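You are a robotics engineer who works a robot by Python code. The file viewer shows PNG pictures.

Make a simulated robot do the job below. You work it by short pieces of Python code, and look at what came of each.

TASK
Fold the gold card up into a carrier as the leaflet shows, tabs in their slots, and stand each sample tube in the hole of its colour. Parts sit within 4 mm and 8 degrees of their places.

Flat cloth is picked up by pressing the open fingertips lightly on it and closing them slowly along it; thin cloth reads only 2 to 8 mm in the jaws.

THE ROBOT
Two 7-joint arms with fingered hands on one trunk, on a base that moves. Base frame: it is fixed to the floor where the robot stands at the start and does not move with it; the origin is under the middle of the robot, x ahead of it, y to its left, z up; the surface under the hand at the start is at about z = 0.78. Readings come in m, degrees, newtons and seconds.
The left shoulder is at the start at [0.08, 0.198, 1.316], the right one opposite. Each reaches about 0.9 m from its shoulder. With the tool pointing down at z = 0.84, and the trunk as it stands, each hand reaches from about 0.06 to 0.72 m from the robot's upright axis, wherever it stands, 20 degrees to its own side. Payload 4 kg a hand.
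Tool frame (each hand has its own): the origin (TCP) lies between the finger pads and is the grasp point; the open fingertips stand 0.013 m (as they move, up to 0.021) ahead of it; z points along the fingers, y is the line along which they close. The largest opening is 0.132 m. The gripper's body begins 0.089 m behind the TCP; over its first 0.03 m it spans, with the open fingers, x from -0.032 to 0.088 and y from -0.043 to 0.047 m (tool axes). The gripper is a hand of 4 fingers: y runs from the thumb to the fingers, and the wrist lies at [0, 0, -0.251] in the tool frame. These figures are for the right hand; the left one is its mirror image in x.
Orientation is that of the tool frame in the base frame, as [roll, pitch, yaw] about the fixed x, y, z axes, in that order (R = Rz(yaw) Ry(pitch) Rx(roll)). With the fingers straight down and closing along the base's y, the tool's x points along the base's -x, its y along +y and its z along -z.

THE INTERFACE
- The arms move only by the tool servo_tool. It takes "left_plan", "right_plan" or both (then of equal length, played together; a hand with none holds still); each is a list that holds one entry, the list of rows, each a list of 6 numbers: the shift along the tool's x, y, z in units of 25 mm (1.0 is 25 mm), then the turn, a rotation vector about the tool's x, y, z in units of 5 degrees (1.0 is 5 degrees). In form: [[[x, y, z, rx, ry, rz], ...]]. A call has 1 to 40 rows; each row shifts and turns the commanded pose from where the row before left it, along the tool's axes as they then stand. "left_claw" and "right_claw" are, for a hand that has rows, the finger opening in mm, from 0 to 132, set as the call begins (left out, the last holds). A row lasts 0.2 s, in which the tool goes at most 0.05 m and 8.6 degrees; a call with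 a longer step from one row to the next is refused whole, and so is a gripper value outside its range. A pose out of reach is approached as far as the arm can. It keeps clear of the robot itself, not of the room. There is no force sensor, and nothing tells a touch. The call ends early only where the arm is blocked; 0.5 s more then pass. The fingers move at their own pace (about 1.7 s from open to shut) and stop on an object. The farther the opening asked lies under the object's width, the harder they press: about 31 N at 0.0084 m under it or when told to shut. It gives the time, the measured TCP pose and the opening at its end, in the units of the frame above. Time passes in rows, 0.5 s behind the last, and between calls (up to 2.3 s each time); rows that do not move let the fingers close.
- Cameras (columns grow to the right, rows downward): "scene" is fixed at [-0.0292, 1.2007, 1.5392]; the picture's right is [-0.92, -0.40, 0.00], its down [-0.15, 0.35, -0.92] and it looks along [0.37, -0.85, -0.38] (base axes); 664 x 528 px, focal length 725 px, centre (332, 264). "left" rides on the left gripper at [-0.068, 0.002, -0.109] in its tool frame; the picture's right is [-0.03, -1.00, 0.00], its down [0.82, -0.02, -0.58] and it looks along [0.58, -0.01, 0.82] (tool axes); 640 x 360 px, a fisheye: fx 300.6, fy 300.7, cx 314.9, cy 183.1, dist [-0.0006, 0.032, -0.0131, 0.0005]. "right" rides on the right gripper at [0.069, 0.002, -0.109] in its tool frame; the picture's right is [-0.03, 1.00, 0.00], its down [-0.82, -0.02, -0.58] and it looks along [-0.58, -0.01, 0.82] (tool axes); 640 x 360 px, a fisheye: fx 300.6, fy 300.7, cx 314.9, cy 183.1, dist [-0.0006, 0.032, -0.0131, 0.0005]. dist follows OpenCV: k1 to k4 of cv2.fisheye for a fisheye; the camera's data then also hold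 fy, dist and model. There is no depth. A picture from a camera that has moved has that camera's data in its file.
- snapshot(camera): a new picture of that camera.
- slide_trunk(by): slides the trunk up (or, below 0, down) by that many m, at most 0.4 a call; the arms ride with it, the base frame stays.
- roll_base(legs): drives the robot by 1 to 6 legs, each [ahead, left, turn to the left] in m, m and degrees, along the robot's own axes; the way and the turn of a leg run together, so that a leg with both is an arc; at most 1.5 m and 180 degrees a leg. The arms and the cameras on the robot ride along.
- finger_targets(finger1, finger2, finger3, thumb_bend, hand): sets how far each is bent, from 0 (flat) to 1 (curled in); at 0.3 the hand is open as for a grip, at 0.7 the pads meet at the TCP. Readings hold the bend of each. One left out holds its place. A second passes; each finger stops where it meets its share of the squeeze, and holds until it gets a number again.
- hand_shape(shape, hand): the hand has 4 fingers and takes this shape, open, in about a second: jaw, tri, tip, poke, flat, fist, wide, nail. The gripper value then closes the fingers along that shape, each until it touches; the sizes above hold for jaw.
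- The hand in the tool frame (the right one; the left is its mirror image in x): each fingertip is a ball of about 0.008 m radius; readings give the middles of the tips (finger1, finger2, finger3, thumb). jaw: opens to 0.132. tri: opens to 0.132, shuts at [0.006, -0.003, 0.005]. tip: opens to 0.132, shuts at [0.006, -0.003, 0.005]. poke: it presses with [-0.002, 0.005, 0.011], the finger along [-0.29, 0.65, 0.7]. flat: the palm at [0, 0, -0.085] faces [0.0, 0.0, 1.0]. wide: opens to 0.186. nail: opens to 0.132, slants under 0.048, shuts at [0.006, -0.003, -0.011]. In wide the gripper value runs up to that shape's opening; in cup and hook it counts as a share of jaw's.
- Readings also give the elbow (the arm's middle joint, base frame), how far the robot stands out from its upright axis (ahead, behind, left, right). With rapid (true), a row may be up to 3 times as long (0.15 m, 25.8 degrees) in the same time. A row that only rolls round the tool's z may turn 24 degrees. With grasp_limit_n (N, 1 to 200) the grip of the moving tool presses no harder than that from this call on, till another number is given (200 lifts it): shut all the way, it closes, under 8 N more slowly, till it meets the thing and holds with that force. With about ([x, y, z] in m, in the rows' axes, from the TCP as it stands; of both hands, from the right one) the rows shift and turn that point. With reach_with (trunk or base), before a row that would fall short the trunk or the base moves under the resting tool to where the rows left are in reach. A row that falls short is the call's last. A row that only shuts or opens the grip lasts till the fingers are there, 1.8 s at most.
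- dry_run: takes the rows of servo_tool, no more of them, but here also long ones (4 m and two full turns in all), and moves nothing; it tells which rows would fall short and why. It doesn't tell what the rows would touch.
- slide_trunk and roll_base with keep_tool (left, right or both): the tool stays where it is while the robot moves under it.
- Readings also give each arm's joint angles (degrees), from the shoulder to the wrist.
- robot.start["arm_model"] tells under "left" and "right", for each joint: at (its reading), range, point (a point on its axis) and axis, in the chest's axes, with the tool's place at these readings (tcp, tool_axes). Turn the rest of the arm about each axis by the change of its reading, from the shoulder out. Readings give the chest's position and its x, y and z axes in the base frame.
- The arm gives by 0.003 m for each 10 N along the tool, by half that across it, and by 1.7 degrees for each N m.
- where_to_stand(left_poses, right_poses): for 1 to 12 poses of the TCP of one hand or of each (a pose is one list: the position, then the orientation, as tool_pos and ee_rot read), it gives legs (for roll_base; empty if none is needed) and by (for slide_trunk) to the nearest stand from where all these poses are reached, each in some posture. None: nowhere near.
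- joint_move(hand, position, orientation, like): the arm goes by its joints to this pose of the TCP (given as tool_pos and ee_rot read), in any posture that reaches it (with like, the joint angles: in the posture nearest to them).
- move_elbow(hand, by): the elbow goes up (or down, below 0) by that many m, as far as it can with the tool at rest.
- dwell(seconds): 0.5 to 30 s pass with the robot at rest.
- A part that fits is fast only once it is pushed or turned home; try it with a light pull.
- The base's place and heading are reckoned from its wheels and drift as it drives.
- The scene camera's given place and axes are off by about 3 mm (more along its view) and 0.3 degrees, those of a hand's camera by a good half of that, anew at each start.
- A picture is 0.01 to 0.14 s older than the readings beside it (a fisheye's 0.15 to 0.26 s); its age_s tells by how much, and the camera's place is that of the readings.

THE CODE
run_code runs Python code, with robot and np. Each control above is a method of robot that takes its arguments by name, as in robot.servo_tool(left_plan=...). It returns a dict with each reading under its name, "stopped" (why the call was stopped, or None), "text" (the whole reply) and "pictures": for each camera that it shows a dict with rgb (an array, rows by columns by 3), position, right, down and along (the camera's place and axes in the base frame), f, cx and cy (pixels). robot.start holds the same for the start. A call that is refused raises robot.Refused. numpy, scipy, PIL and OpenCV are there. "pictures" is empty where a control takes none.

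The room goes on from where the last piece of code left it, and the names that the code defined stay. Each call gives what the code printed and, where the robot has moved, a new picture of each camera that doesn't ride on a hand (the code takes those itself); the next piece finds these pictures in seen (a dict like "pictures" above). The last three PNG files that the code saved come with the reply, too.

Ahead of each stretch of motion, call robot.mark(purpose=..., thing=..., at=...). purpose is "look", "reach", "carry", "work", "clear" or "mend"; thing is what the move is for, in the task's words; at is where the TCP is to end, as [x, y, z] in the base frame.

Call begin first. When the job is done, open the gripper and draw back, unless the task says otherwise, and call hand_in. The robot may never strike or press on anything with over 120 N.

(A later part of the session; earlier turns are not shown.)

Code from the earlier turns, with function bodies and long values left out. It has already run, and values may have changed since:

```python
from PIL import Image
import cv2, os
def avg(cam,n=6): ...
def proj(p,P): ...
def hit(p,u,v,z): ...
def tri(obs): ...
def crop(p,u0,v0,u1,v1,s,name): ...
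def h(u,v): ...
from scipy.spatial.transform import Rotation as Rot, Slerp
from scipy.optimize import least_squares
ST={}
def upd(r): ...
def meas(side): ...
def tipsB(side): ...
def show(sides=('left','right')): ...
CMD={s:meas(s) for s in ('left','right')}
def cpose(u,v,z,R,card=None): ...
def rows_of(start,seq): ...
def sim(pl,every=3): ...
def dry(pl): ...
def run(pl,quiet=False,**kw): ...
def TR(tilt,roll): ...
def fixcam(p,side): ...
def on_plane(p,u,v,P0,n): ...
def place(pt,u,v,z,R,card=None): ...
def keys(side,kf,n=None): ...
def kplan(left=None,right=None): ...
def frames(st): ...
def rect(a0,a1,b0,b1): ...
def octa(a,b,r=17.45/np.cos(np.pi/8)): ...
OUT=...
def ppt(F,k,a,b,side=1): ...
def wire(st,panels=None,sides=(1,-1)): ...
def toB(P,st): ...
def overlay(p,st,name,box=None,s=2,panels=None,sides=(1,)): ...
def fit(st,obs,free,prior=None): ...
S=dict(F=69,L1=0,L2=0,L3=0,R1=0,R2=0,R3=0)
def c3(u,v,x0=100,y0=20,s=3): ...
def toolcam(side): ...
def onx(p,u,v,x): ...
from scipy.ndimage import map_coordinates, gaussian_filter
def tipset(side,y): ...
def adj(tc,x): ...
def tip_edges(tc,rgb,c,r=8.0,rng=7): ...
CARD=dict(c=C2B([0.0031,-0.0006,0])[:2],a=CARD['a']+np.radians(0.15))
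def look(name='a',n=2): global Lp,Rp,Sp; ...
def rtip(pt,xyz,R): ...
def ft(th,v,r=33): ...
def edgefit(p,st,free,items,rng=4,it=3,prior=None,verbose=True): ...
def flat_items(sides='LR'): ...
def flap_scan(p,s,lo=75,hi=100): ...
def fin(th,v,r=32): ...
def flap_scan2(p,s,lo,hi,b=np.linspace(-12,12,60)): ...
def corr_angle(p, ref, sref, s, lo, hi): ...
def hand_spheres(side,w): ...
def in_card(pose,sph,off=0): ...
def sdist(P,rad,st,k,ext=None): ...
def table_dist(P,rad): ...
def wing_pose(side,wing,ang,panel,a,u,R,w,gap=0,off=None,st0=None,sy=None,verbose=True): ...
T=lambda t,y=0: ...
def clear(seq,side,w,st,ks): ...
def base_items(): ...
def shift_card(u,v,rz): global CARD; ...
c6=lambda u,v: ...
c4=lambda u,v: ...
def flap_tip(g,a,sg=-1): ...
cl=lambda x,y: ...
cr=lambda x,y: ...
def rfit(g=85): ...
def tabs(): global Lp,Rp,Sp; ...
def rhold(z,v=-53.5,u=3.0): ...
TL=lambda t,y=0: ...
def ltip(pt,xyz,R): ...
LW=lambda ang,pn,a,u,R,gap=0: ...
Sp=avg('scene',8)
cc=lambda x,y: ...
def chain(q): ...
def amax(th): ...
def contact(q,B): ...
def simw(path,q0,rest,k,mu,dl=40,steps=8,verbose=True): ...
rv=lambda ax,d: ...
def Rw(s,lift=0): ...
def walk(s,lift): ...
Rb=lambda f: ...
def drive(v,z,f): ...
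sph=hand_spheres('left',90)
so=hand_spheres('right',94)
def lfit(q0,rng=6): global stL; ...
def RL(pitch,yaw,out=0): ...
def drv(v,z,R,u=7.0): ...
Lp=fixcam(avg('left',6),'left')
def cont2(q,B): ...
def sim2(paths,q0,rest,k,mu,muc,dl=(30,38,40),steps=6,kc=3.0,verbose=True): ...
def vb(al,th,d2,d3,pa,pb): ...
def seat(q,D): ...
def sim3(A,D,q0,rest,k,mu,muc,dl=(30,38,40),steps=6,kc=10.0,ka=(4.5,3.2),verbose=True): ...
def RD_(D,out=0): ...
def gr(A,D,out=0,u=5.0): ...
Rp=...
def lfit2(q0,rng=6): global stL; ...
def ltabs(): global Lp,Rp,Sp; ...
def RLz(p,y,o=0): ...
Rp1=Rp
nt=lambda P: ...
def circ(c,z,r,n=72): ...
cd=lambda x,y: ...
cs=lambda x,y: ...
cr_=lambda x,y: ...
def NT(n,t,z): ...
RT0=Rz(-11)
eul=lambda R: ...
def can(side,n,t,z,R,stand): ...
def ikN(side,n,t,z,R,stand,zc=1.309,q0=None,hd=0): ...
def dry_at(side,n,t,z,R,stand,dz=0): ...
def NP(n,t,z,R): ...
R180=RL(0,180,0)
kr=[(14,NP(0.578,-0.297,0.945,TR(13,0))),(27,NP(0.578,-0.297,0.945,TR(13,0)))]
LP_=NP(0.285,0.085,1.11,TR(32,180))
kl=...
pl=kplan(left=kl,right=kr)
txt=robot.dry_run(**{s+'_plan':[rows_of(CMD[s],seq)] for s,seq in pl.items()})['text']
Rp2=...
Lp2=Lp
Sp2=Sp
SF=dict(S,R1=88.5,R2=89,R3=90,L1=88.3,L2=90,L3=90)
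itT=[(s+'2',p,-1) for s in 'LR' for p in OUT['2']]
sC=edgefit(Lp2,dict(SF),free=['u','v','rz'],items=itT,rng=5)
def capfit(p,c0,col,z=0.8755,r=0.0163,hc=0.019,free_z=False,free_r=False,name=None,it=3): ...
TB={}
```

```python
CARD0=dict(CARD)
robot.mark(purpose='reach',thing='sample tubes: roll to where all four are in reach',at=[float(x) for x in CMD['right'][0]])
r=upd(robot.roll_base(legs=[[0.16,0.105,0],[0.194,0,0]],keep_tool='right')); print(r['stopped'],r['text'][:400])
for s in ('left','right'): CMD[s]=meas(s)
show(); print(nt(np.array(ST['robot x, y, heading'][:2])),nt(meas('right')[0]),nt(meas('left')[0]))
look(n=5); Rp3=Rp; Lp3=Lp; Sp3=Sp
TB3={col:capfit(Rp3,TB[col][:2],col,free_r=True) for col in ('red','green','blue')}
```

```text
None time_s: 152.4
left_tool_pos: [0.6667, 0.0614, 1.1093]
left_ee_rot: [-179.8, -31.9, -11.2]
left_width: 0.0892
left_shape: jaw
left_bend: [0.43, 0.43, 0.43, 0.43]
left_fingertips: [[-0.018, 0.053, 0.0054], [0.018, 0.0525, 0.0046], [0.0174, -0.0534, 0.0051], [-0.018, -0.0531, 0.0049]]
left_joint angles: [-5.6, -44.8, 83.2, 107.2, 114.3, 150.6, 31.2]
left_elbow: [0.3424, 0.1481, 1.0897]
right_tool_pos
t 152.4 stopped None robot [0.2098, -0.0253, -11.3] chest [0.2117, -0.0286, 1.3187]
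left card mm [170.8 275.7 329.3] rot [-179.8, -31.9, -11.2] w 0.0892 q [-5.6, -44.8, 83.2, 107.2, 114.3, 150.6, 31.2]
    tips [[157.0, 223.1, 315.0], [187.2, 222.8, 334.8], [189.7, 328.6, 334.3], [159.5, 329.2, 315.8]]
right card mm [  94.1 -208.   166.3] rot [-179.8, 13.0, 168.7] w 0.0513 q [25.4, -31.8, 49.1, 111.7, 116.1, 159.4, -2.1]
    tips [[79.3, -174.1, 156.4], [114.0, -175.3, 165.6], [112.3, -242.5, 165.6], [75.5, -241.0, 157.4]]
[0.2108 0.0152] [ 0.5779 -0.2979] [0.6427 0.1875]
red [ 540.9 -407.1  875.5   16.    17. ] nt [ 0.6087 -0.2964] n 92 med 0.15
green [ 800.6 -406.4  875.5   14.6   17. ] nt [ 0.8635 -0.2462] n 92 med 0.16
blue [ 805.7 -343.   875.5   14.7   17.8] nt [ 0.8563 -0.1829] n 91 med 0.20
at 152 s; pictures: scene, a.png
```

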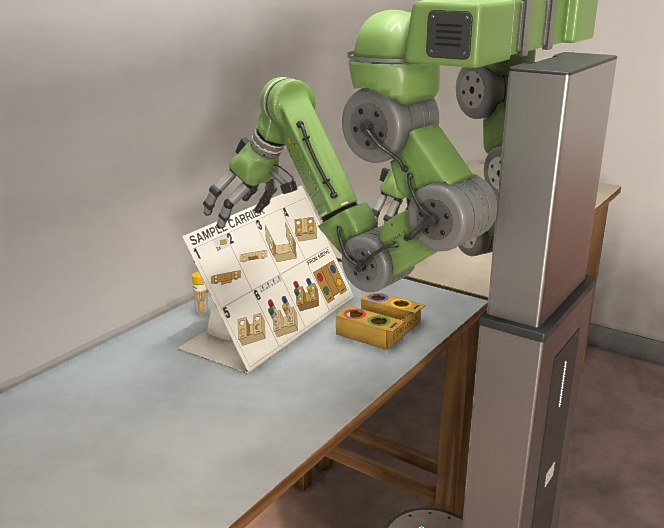

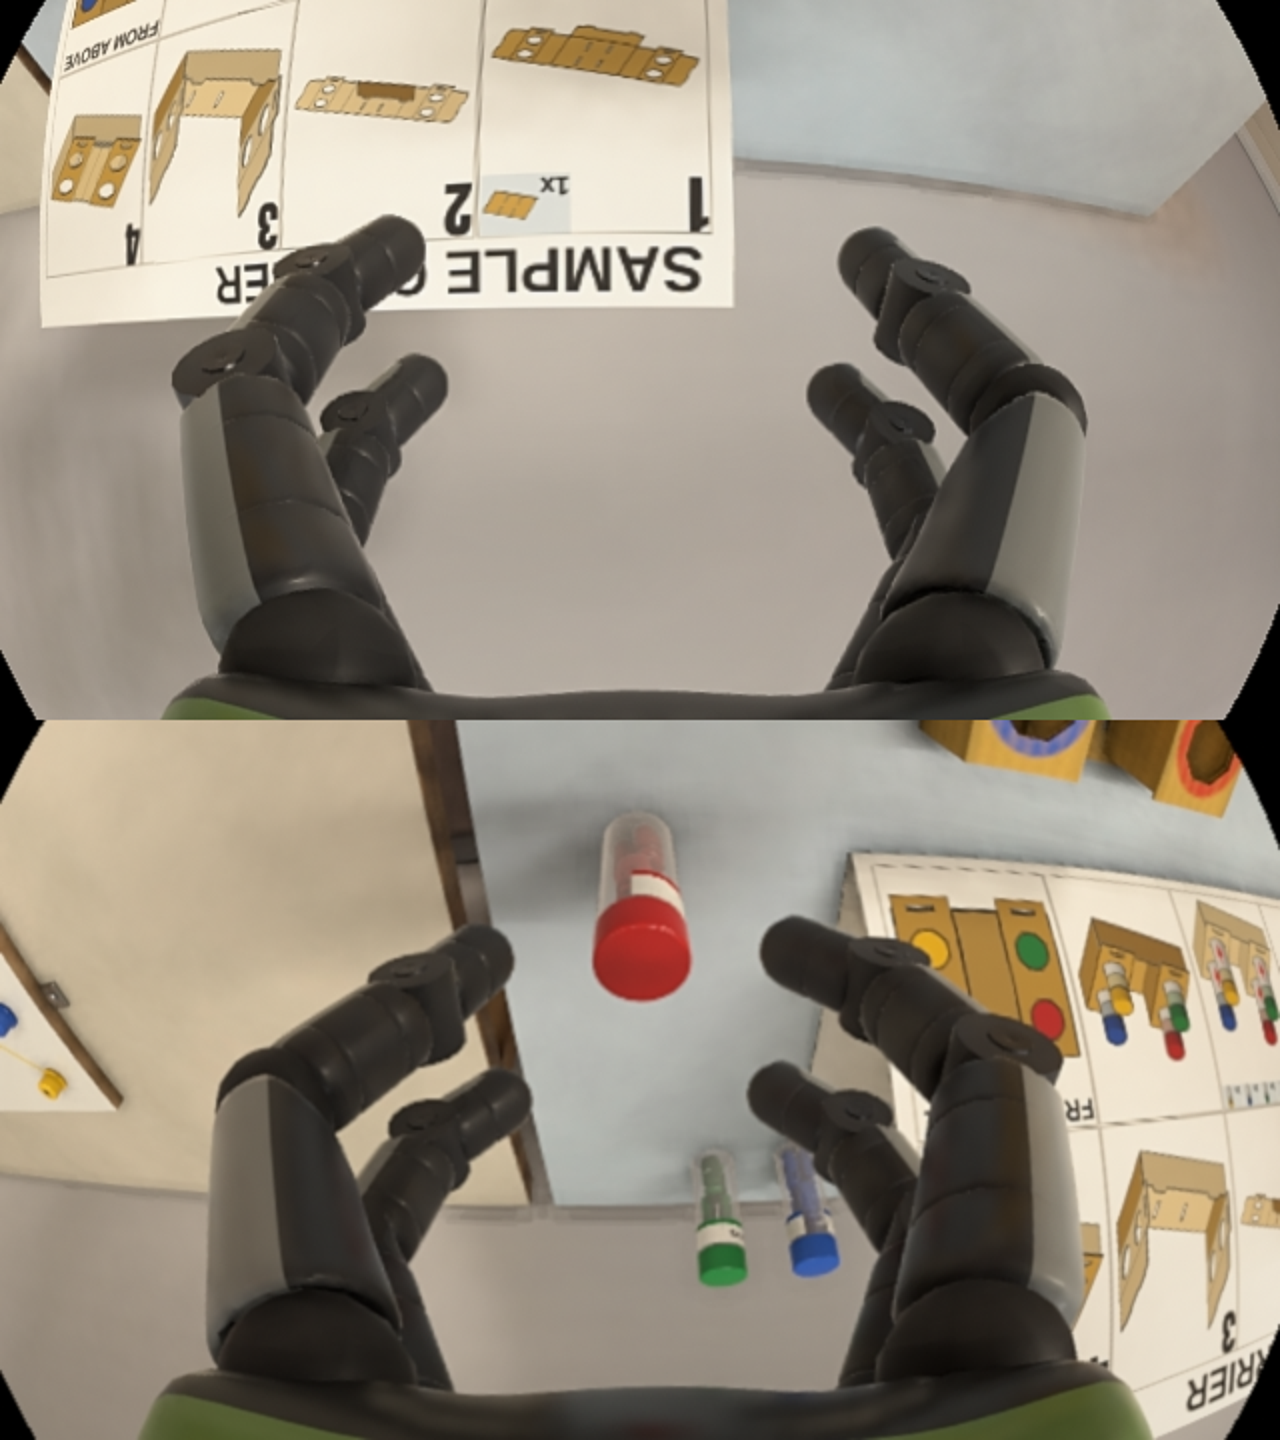

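```python
RG=TR(7,0)
def gpose(xy,R,ztip=0.8655,side='right'):
    Rb_=RT0@R; return np.r_[xy[0],xy[1],ztip]-Rb_@np.array([0,0,0.005]),Rb_
g=gpose(TB3['red'][:2],RG)
up=lambda ps,dz,dn=0,dt=0:(ps[0]+NT(dn,dt,dz),ps[1])
pl=kplan(right=[(3,up(g,0.04,-0.004)),(7,g),(8,g)]); dry(pl)
robot.mark(purpose='reach',thing='red sample tube',at=[float(x) for x in g[0]])
run(pl)
Rp=fixcam(avg('right',6),'right'); Image.fromarray(Rp['rgb']).resize((1280,720),Image.BICUBIC).save('a.png')
x=capfit(Rp,TB3['red'][:2],'red',r=0.0165,hc=0.018,free_z=True,name='c')
p,R=meas('right'); print('cap in tool frame',R.T@(np.array([x[0],x[1],x[2]-0.009])-p)*1000)
```

```text
8 rows; every row is in reach
right fingertips at the last pose, as now bent (base frame): [[0.532, -0.37, 0.862], [0.567, -0.377, 0.868], [0.554, -0.443, 0.868], [0.518, -0.435, 0.863]]
t 154.3 stopped None robot [0.2097, -0.0253, -11.3] chest [0.2128, -0.0292, 1.3273]
right card mm [ 124.7 -206.7   91.4] rot [179.8, 7.1, 168.9] w 0.0513 q [20.7, -22.4, 38.5, 99.5, 128.7, 140.1, 15.9]
    tips [[108.7, -172.9, 83.4], [144.3, -174.0, 89.0], [142.8, -241.2, 88.5], [105.3, -239.8, 84.1]]
right meas-cmd mm [0.3 0.4 0.9] deg [ 0.2 -0.1 -0.1]
numpy/_core/fromnumeric.py:3860: RuntimeWarning: Mean of empty slice.
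  return _methods._mean(a, axis=axis, dtype=dtype,
numpy/_core/_methods.py:144: RuntimeWarning: invalid value encountered in scalar divide
  ret = ret.dtype.type(ret / rcount)
red [ 540.9 -407.1  875.5   16.5   18. ] nt [ 0.6087 -0.2964] n 0 med nan
cap in tool frame [ 0.2781 -0.4676  4.9016]
at 154 s; pictures: scene, a.png, c.png
```

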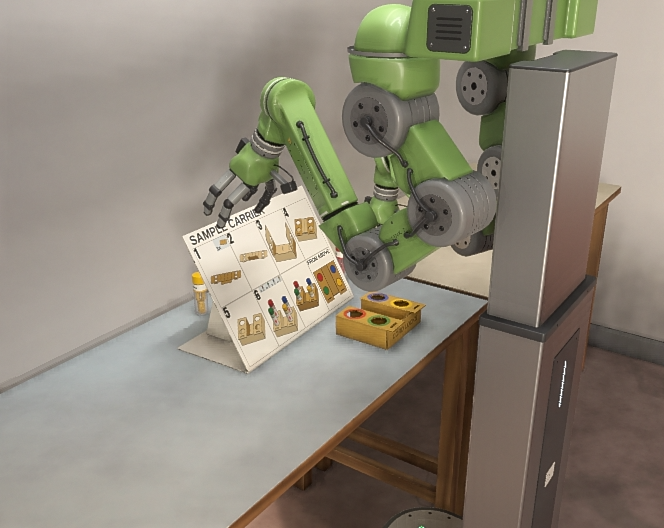

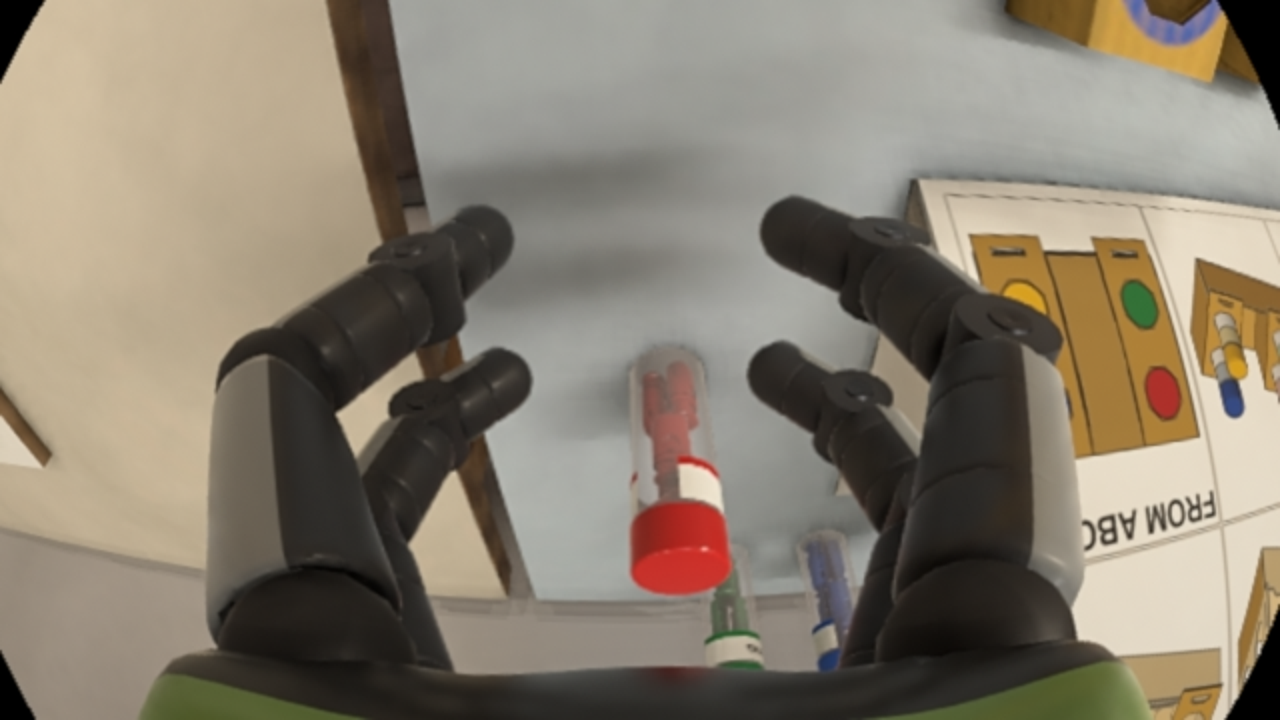

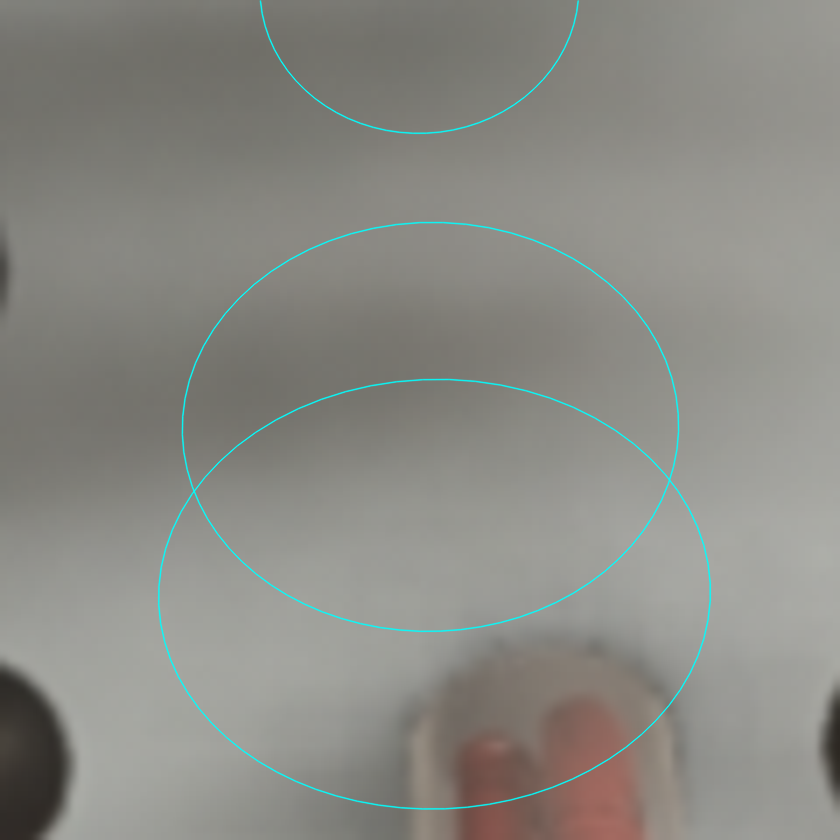

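```python
Rp4=fixcam(avg('right',6),'right'); print('changed px',np.abs(Rp4['rgb'].astype(int)-Rp['rgb']).mean())
c0=hit(Rp4,*h(681,568),0.8755); b0=hit(Rp4,*h(667,347),0.78); print(c0,nt(c0),'base near edge',nt(b0))
x=capfit(Rp4,c0[:2],'red',r=0.0162,hc=0.018,name='c')
x2=capfit(Rp4,c0[:2],'red',r=0.0160,hc=0.018,free_z=True)
Sp4=avg('scene',6); Lp4=fixcam(avg('left',3),'left')
a=np.array(Image.fromarray(Sp3['rgb']).crop((170,220,440,380)).resize((1080,640),Image.BICUBIC)); b=np.array(Image.fromarray(Sp4['rgb']).crop((170,220,440,380)).resize((1080,640),Image.BICUBIC))
Image.fromarray(np.vstack([a,b])).save('s.png')
for col in ('green','blue'): print(col,'was',nt(TB3[col]),'base near edge now',nt(hit(Rp4,*h(*{'green':(728,542),'blue':(820,531)}[col]),0.78)))
```

```text
changed px 0.5407595486111111
[ 0.6408 -0.4134  0.8755] [ 0.708  -0.2835] base near edge [ 0.693  -0.2837]
red [ 644.  -413.9  875.5   16.2   18. ] nt [ 0.7112 -0.2834] n 92 med 0.21
red [ 641.6 -413.6  876.9   16.    18. ] nt [ 0.7087 -0.2836] n 92 med 0.20
green was [ 0.8635 -0.2462] base near edge now [ 0.8523 -0.2431]
blue was [ 0.8563 -0.1829] base near edge now [ 0.8464 -0.1849]
at 154 s; pictures: c.png, s.png
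```

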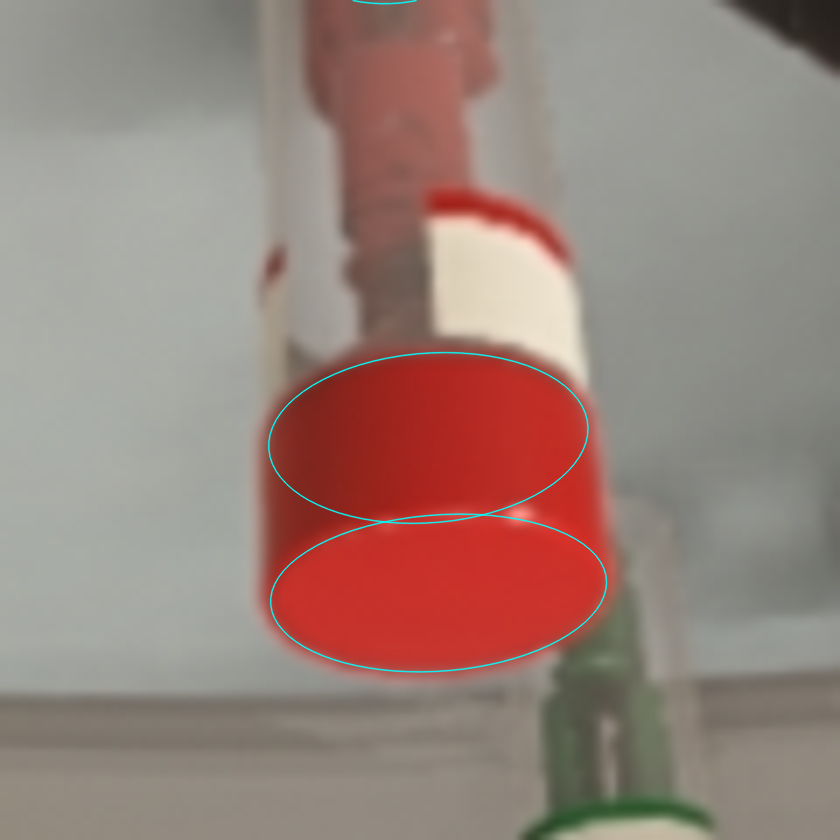

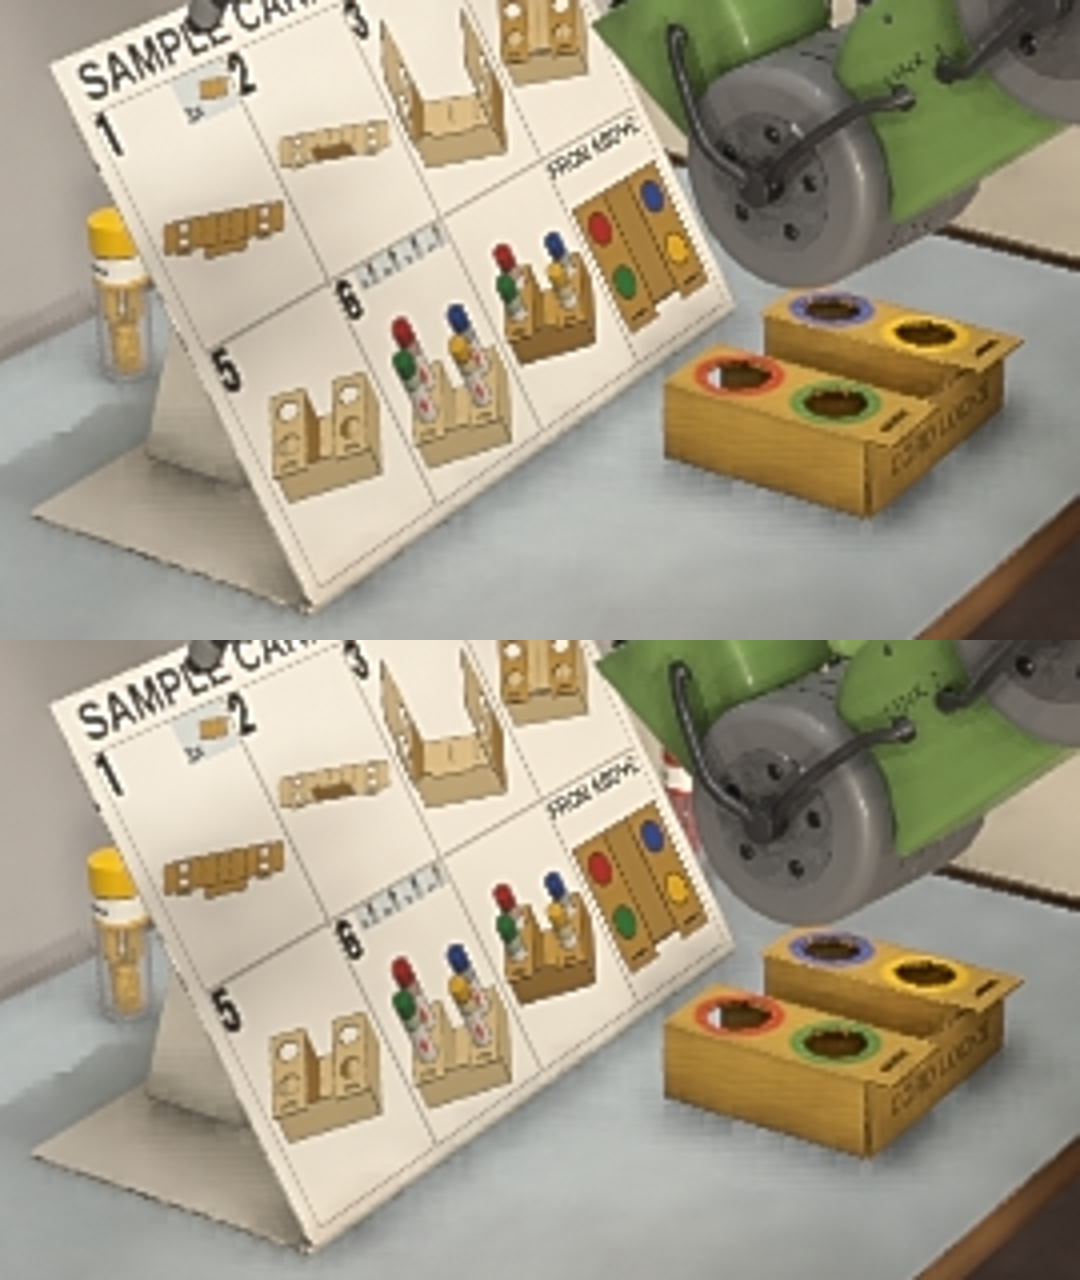

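```python
g=gpose(NT(0.7096,-0.2836,0)[:2],RG)
pl=kplan(right=[(3,up(g,0.004,-0.055,-0.001)),(7,g),(8,g)]); dry(pl)
robot.mark(purpose='reach',thing='red sample tube',at=[float(x) for x in g[0]])
run(pl)
def capcheck(side,col,guess=None):
    global Cp
    Cp=fixcam(avg(side,6),side); Image.fromarray(Cp['rgb']).resize((1280,720),Image.BICUBIC).save('a.png')
    p,R=meas(side); c_=p+R@np.array([0,0,0.005]) if guess is None else guess
    x=capfit(Cp,c_[:2],col,r=0.0164,hc=0.018,free_z=True,name='c')
    print('cap in tool frame',np.round(R.T@(np.array([x[0],x[1],x[2]-0.009])-p)*1000,1)); return x
x=capcheck('right','red')
```

```text
8 rows; every row is in reach
right fingertips at the last pose, as now bent (base frame): [[0.633, -0.377, 0.863], [0.668, -0.383, 0.868], [0.655, -0.45, 0.868], [0.62, -0.442, 0.863]]
t 156.0 stopped None robot [0.2097, -0.0253, -11.3] chest [0.2124, -0.028, 1.3227]
right card mm [ 227.2 -196.    91.2] rot [179.9, 7.0, 169.0] w 0.0513 q [13.7, -2.3, 32.0, 85.0, 129.4, 137.9, 24.2]
    tips [[211.2, -162.2, 83.1], [246.7, -163.3, 88.7], [245.4, -230.4, 88.3], [207.9, -229.1, 84.0]]
right meas-cmd mm [1.6 0.9 0.7] deg [ 0.1 -0.   0. ]
red [ 646.7 -415.2  874.7   16.4   18. ] nt [ 0.714  -0.2842] n 92 med 0.15
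cap in tool frame [-2.7 -1.5  5.9]
at 156 s; pictures: scene, a.png, c.png
```

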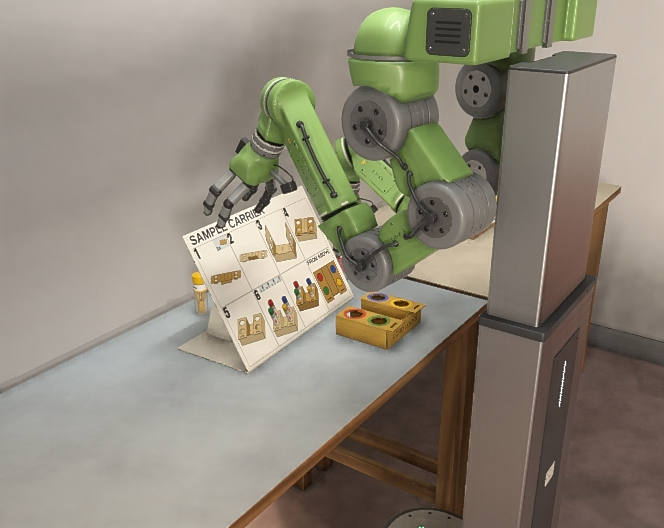

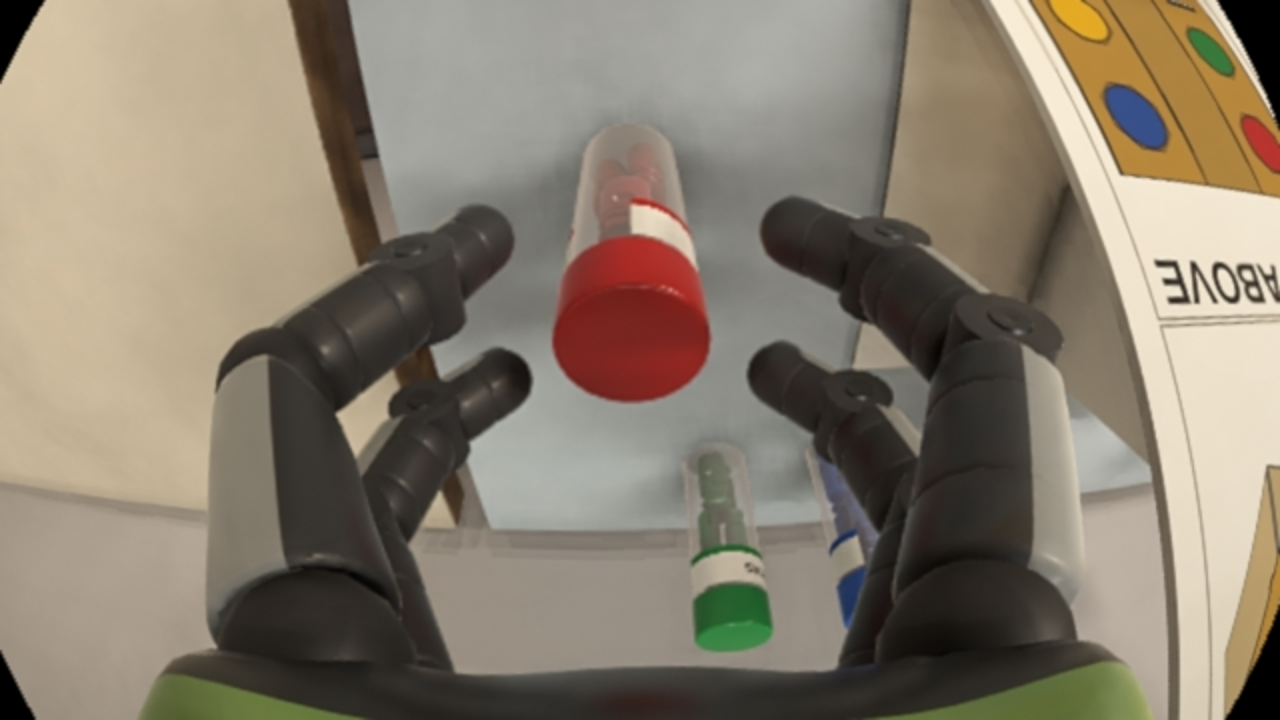

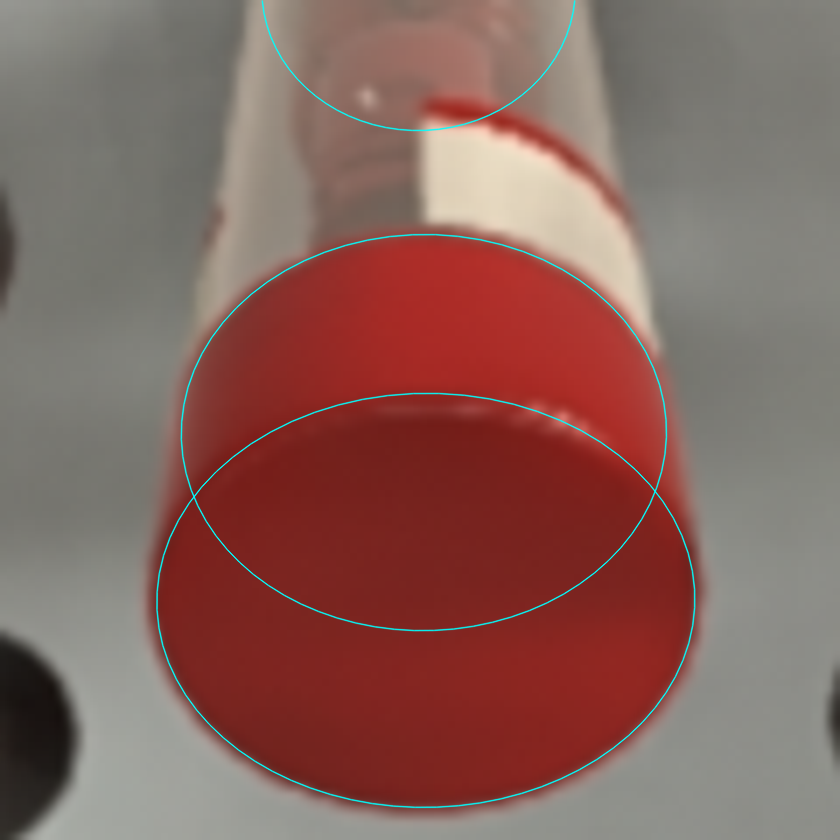

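```python
def tube_pts(p,x):
    """x: top centre xyz, tilt x, tilt y (slopes of the axis going down), r cap, r body, length. Returns silhouette points, and the points just outside them"""
    c=np.array(x[:3]); ax=np.array([x[3],x[4],-1.]); ax/=np.linalg.norm(ax); rc,rb,L=x[5:8]
    w=p['position']-c; e1=w-ax*(w@ax); D=np.linalg.norm(e1); e1/=D; e2=np.cross(ax,e1); out=[]
    ring=lambda s,r,a:c+ax*s+r*(np.cos(a)*e1+np.sin(a)*e2)
    a0=np.arccos(rb/D)
    for a in np.linspace(a0+0.25,2*np.pi-a0-0.25,24): out.append((ring(0.0007,rc,a),ring(0.0007,rc+0.001,a),0))
    for sg in (1,-1):
        for s in np.linspace(0.003,0.016,6): out.append((ring(s,rc,sg*a0),ring(s,rc+0.001,sg*a0),1))
        for s in np.linspace(0.042,L-0.003,16): out.append((ring(s,rb,sg*a0),ring(s,rb+0.001,sg*a0),2))
    for a in np.linspace(-a0+0.2,a0-0.2,20): out.append((ring(L,rb,a),ring(L,rb+0.001,a),3))
    return np.array([o[0] for o in out]),np.array([o[1] for o in out]),np.array([o[2] for o in out])
def tubefit(p,x0,free,name='c',rng=5,prior=None,mask=None):
    im=gaussian_filter(p['rgb'].astype(float),(0.4,0.4,0)); x=np.array(x0,float); sc=np.array([1e-3]*3+[0.01]*2+[1e-3]*3)
    dark=im.max(2)<75
    for k in range(4):
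        P,Po_,kind=tube_pts(p,x); U=proj(p,P)
        # outward normal from the neighbours along the outline
        N=proj(p,Po_)-U; Tn=np.zeros_like(U)
        for i in range(len(U)):
            js=[j for j in (i-1,i+1) if 0<=j<len(U) and kind[j]==kind[i] and np.linalg.norm(P[j]-P[i])<0.006]; Tn[i]=U[max(js+[i])]-U[min(js+[i])]
        N2=np.stack([-Tn[:,1],Tn[:,0]],1); N2/=np.linalg.norm(N2,axis=1,keepdims=True)+1e-9; N=N2*np.sign((N2*N).sum(1))[:,None]
        ts=np.arange(-rng,rng+.01,0.2) if k==0 else np.arange(-2,2.01,0.1); Q=U[:,None]+N[:,None]*ts[None,:,None]
        v=np.stack([map_coordinates(im[...,c_],[Q[...,1],Q[...,0]],order=1,mode='nearest') for c_ in range(3)],-1); dv=np.gradient(v,axis=1)/(ts[1]-ts[0])
        m=np.where((kind<2)[:,None],np.linalg.norm(dv,axis=2),-(dv[...,0]-dv[...,2])*1.5-0.3*dv.sum(2)/3); i=m.argmax(1)
        fing=(np.ptp(v,axis=2)<14)&(v.max(2)<80)
        ok=(m.max(1)>2.5)&(i>0)&(i<len(ts)-1)&~fing.any(1); Q=Q[np.arange(len(U)),i]
        def f(y):
            x2=x.copy(); x2[free]=y; return np.r_[((proj(p,tube_pts(p,x2)[0])-Q)*N).sum(1)[ok],(prior(x2) if prior else [])]
        so_=least_squares(f,x[free],loss='cauchy',f_scale=0.4,x_scale=sc[free]); x[free]=so_.x
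    print('top',np.round(x[:3]*1000,1),'tilt deg',np.round(np.degrees(x[3:5]),1),'r,L',np.round(x[5:]*1000,2),'n',[int(ok[kind==j].sum()) for j in range(4)],'med %.2f'%np.median(np.abs(so_.fun)))
    if name:
        U=proj(p,tube_pts(p,x)[0]); c_=((U.max(0)+U.min(0))/2).astype(int); b=(c_[0]-70,c_[1]-85,c_[0]+70,c_[1]+85); I=np.array(Image.fromarray(p['rgb']).crop(b).resize((840,1020),Image.BICUBIC))
        for u_,o_ in zip(U,ok): cv2.circle(I,tuple(np.round(((u_+0.5-np.array(b[:2]))*6-0.5)).astype(int)),2,(0,255,255) if o_ else (0,0,255),-1)
        Image.fromarray(I).save(name+'.png')
    return x
xa=tubefit(Cp,[x[0],x[1],x[2],0,0,0.0168,0.0162,0.0955],[0,1,5,6,7],name=None)
xb=tubefit(Cp,xa,[0,1,2,5,6],prior=lambda x:[(x[2]-x[7]-0.781)*1000])
for pp in (Rp4,Rp2): tubefit(pp,[*( (0.6416,-0.4136) if pp is Rp4 else (0.544,-0.406)),0.876,0,0,0.0168,0.0162,0.0955],[0,1,2,5,6,7],prior=lambda x:[(x[2]-x[7]-0.781)*1000],name=None)
```

```text
top [ 647.3 -415.4  874.7] tilt deg [0. 0.] r,L [16.87 16.25 98.73] n [24, 12, 32, 20] med 0.20
top [ 647.2 -415.4  874.8] tilt deg [0. 0.] r,L [16.85 16.23 98.73] n [24, 12, 32, 20] med 0.20
top [ 641.  -413.7  877.9] tilt deg [0. 0.] r,L [16.52 16.12 96.86] n [24, 12, 31, 20] med 0.32
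top [ 542.7 -405.9  878.2] tilt deg [0. 0.] r,L [16.49 16.02 97.2 ] n [24, 12, 31, 20] med 0.19
at 156 s; pictures: c.png
```

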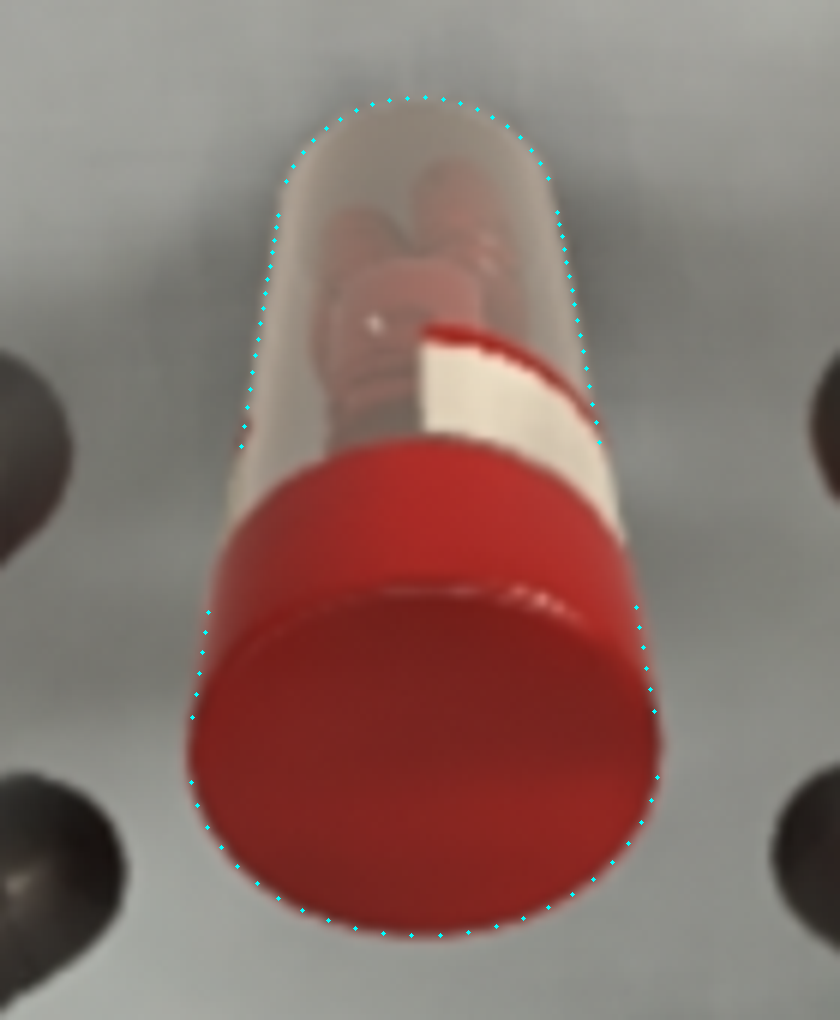

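```python
TP=[0.01645,0.01595,0.0968]
def tube_in_tool(side,x):
    p,R=meas(side); ax=np.array([x[3],x[4],-1.]); ax/=np.linalg.norm(ax)
    return R.T@(np.array(x[:3])-p),R.T@ax
def centre(side,col):
    """how far the standing tube is from the middle of the four tips"""
    global Cp
    Cp=fixcam(avg(side,6),side); Image.fromarray(Cp['rgb']).resize((1280,720),Image.BICUBIC).save('a.png')
    m=tipsB(side).mean(0); x=capfit(Cp,m[:2],col,r=0.016,hc=0.018,z=0.8775)
    x=tubefit(Cp,[x[0],x[1],0.8775,0,0]+TP,[0,1,2]); d=x[:2]-m[:2]
    print('tube minus tips mm',np.round(d*1000,1),'tips under top',round((x[2]-m[2])*1000,1)); return d,x
d,x=centre('right','red')
g=(CMD['right'][0]+np.r_[d,0],CMD['right'][1])
robot.mark(purpose='reach',thing='red sample tube',at=[float(v) for v in g[0]])
run(kplan(right=[(1,g),(5,g)]),right_claw=0,grasp_limit_n=12)
print(ST['right_bend'],ST['right_fingertips'])
Cp=fixcam(avg('right',6),'right'); Image.fromarray(Cp['rgb']).resize((1280,720),Image.BICUBIC).save('a.png')
```

```text
red [ 644.5 -414.7  877.5   16.    18. ] nt [ 0.7118 -0.2841] n 92 med 0.29
top [ 645.6 -415.   876.9] tilt deg [0. 0.] r,L [16.45 15.95 96.8 ] n [24, 12, 32, 20] med 0.20
tube minus tips mm [ 1.4 -1.6] tips under top 10.8
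t 157.5 stopped None robot [0.2097, -0.0253, -11.3] chest [0.2121, -0.028, 1.3227]
right card mm [ 230.  -197.5   91.5] rot [179.8, 7.1, 169.0] w 0.0123 q [13.9, -1.9, 31.8, 84.8, 129.7, 137.6, 24.2]
    tips [[213.5, -183.5, 84.0], [248.5, -181.6, 89.0], [248.0, -214.2, 87.9], [211.6, -210.6, 84.2]]
right meas-cmd mm [2.8 0.6 1. ] deg [ 0.2 -0.1  0. ]
[0.66, 0.65, 0.65, 0.66] [[0.0176, 0.0136, 0.0054], [-0.0177, 0.0164, 0.0048], [-0.0178, -0.0162, 0.0058], [0.0188, -0.0135, 0.005]]
at 157 s; pictures: scene, c.png, a.png
```

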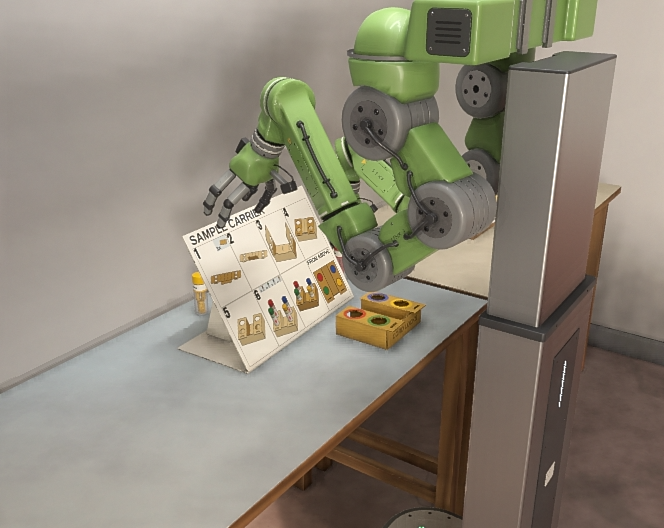

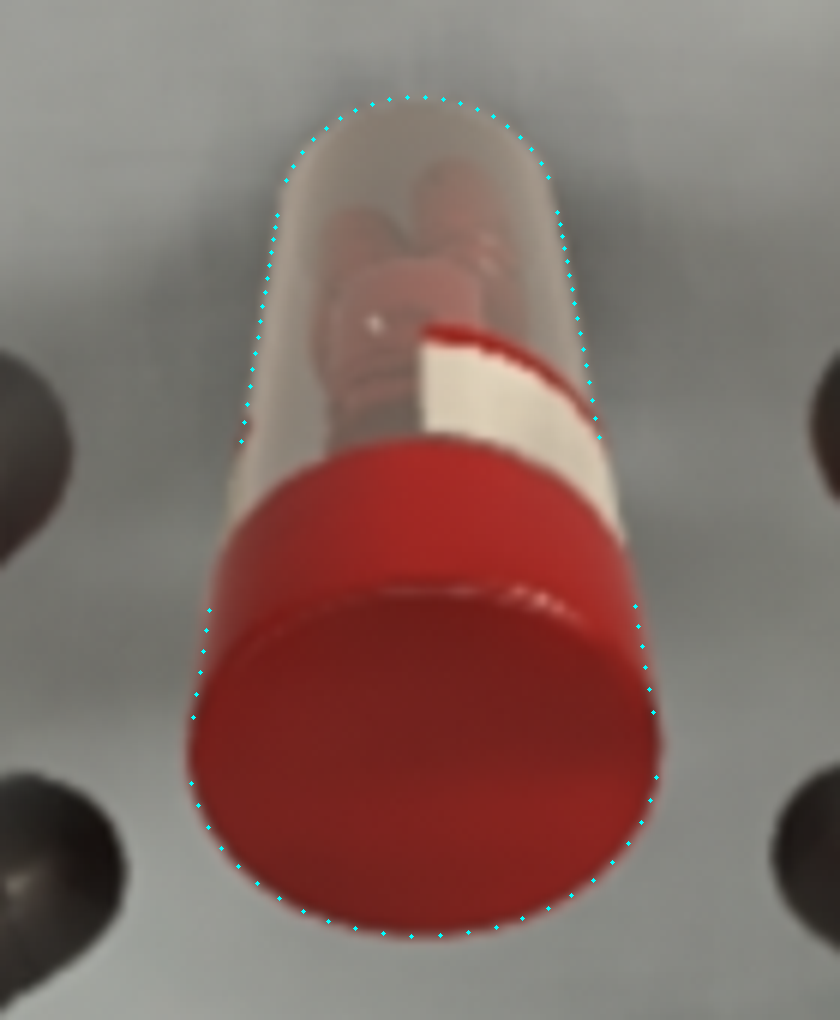

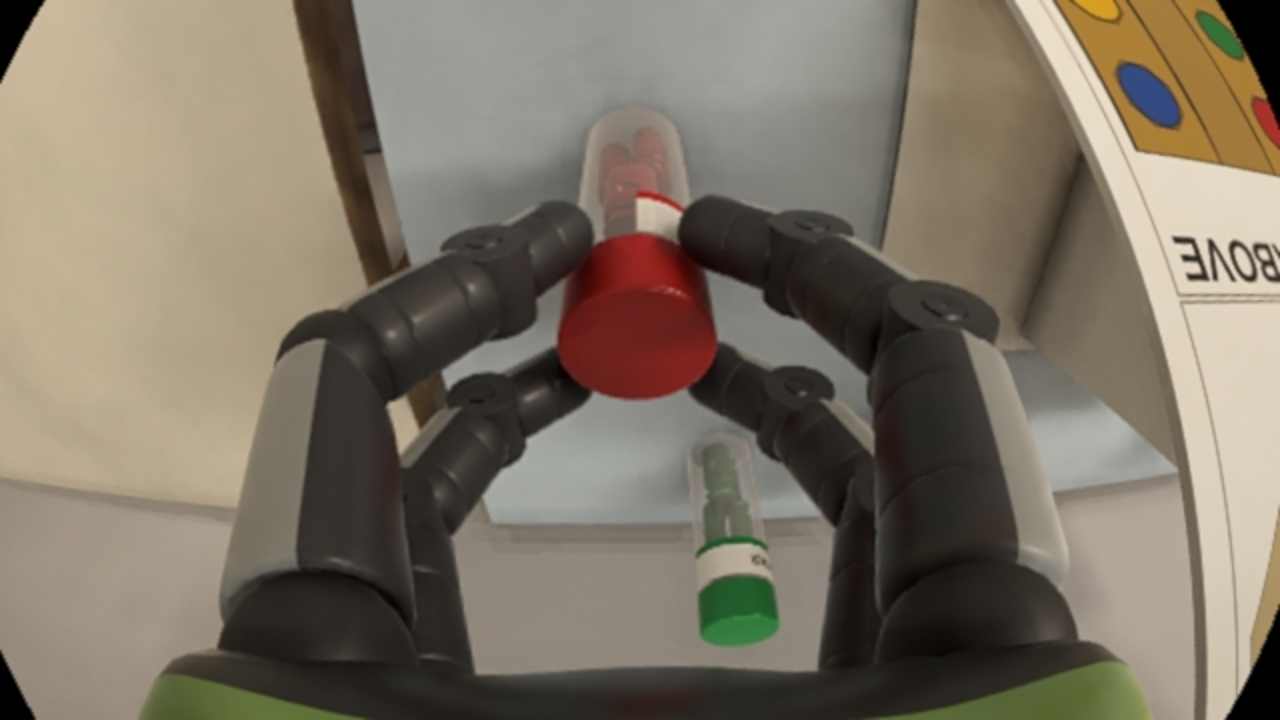

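```python
xh=tubefit(Cp,[x[0],x[1],0.877,0,0]+TP,[0,1,3,4],name=None)
HT=tube_in_tool('right',xh); print(np.round(HT[0]*1000,1),np.round(HT[1],3))
HOLE={'red':(32.8,51.3),'green':(-27.7,51.3),'blue':(32.8,-51.3),'yellow':(-27.7,-51.3)}
def hole_xy(col,st=None):
    st=st or dict(SF); k='L2' if HOLE[col][1]>0 else 'R2'; return toB(ppt(frames(st),k,26.9,HOLE[col][0],-1),st)
def tube_pose(HT,R,bottom):
    """TCP pose with orientation R that puts the tube's bottom centre at 'bottom'"""
    return np.array(bottom)-R@(HT[0]+HT[1]*TP[2]),R
def upright(HT,R):
    a=R@HT[1]; ax=np.cross(a,[0,0,-1.]); return Rot.from_rotvec(ax/max(np.linalg.norm(ax),1e-9)*np.arcsin(np.linalg.norm(ax))).as_matrix()@R
sE=dict(SF,u=-2.5,v=-2.5)
Hh=hole_xy('red',sE); print(Hh,nt(Hh))
R0=CMD['right'][1]; Ru=upright(HT,R0); print('pitch when upright',np.degrees(np.arcsin(Ru[:,2]@NT(1,0,0))))
bp=lambda n,t,z,R=Ru:tube_pose(HT,R,NT(n,t,z))
hov=tube_pose(HT,Ru,Hh+[0,0,0.014])
pl=kplan(right=[(2,up(CMD['right'],0.016)),(6,bp(0.625,-0.272,0.838)),(10,bp(0.535,-0.185,0.852)),(16,hov),(18,hov)]); sim(pl,4); dry(pl)
```

```text
top [ 649.2 -416.2  877. ] tilt deg [-4.   1.3] r,L [16.45 15.95 96.8 ] n [22, 12, 23, 20] med 0.29
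[-3.9 -0.4 -5.1] [0.195 0.006 0.981]
[ 0.4903 -0.1386  0.8278] [ 0.5078 -0.0425]
pitch when upright 11.23903230716329
right 0 [ 14.  -2.  32.  85. 129. 139.  23.] 0.0 0.0
right 4 [ 16. -18.  44.  99. 121. 151.  12.] 0.0 0.0
right 8 [  7. -42.  48. 121. 115. 155.  18.] 0.0 0.0
right 12 [-28. -45.  48. 122. 109. 154.  49.] 0.0 0.0
right 16 [-41. -43.  51. 116. 105. 155.  60.] 0.0 0.0
right 17 [-41. -43.  51. 116. 105. 155.  60.] 0.0 0.0
18 rows; every row is in reach
right fingertips at the last pose, as now bent (base frame): [[0.476, -0.12, 0.923], [0.51, -0.125, 0.931], [0.504, -0.157, 0.93], [0.469, -0.148, 0.924]]
at 157 s; pictures: scene
```

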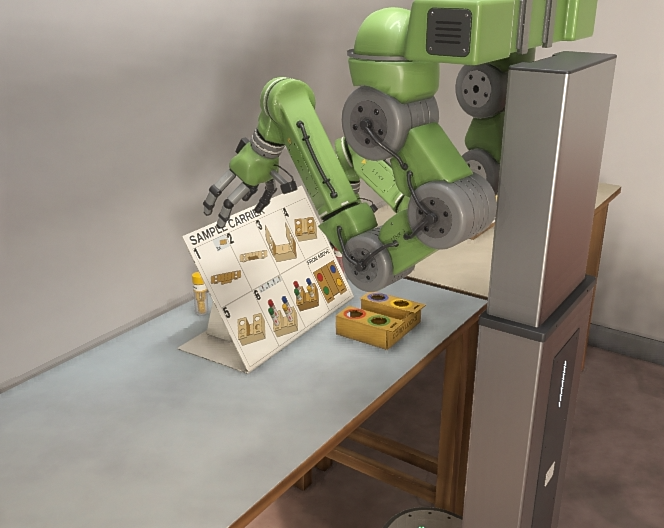

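```python
robot.mark(purpose='carry',thing='red sample tube',at=[float(v) for v in hov[0]])
run(pl)
def inhand(side,HT,name='c'):
    global Cp
    Cp=fixcam(avg(side,8),side); Image.fromarray(Cp['rgb']).resize((1280,720),Image.BICUBIC).save('a.png')
    p,R=meas(side); a=R@HT[1]; x0=list(p+R@HT[0])+[a[0]/-a[2],a[1]/-a[2]]+TP
    return x0
x0=inhand('right',HT)
c_=proj(Cp,np.array(x0[:3])+[0,0,-0.06]).astype(int); crop(Cp,c_[0]-130,0,c_[0]+110,220,5,'c')
```

```text
t 162.2 stopped None robot [0.2097, -0.0253, -11.3] chest [0.2106, -0.0269, 1.3283]
right card mm [ 28.6  49.2 152.3] rot [-179.8, 11.5, 169.1] w 0.0109 q [-41.3, -42.1, 49.1, 116.1, 108.3, 151.7, 63.7]
    tips [[12.2, 57.3, 145.1], [47.5, 61.4, 151.3], [46.5, 33.9, 150.5], [10.7, 40.8, 145.6]]
right meas-cmd mm [ 1.2 -0.3 -0.6] deg [ 0.1 -0.3  0.1]
at 162 s; pictures: scene, a.png, c.png
```

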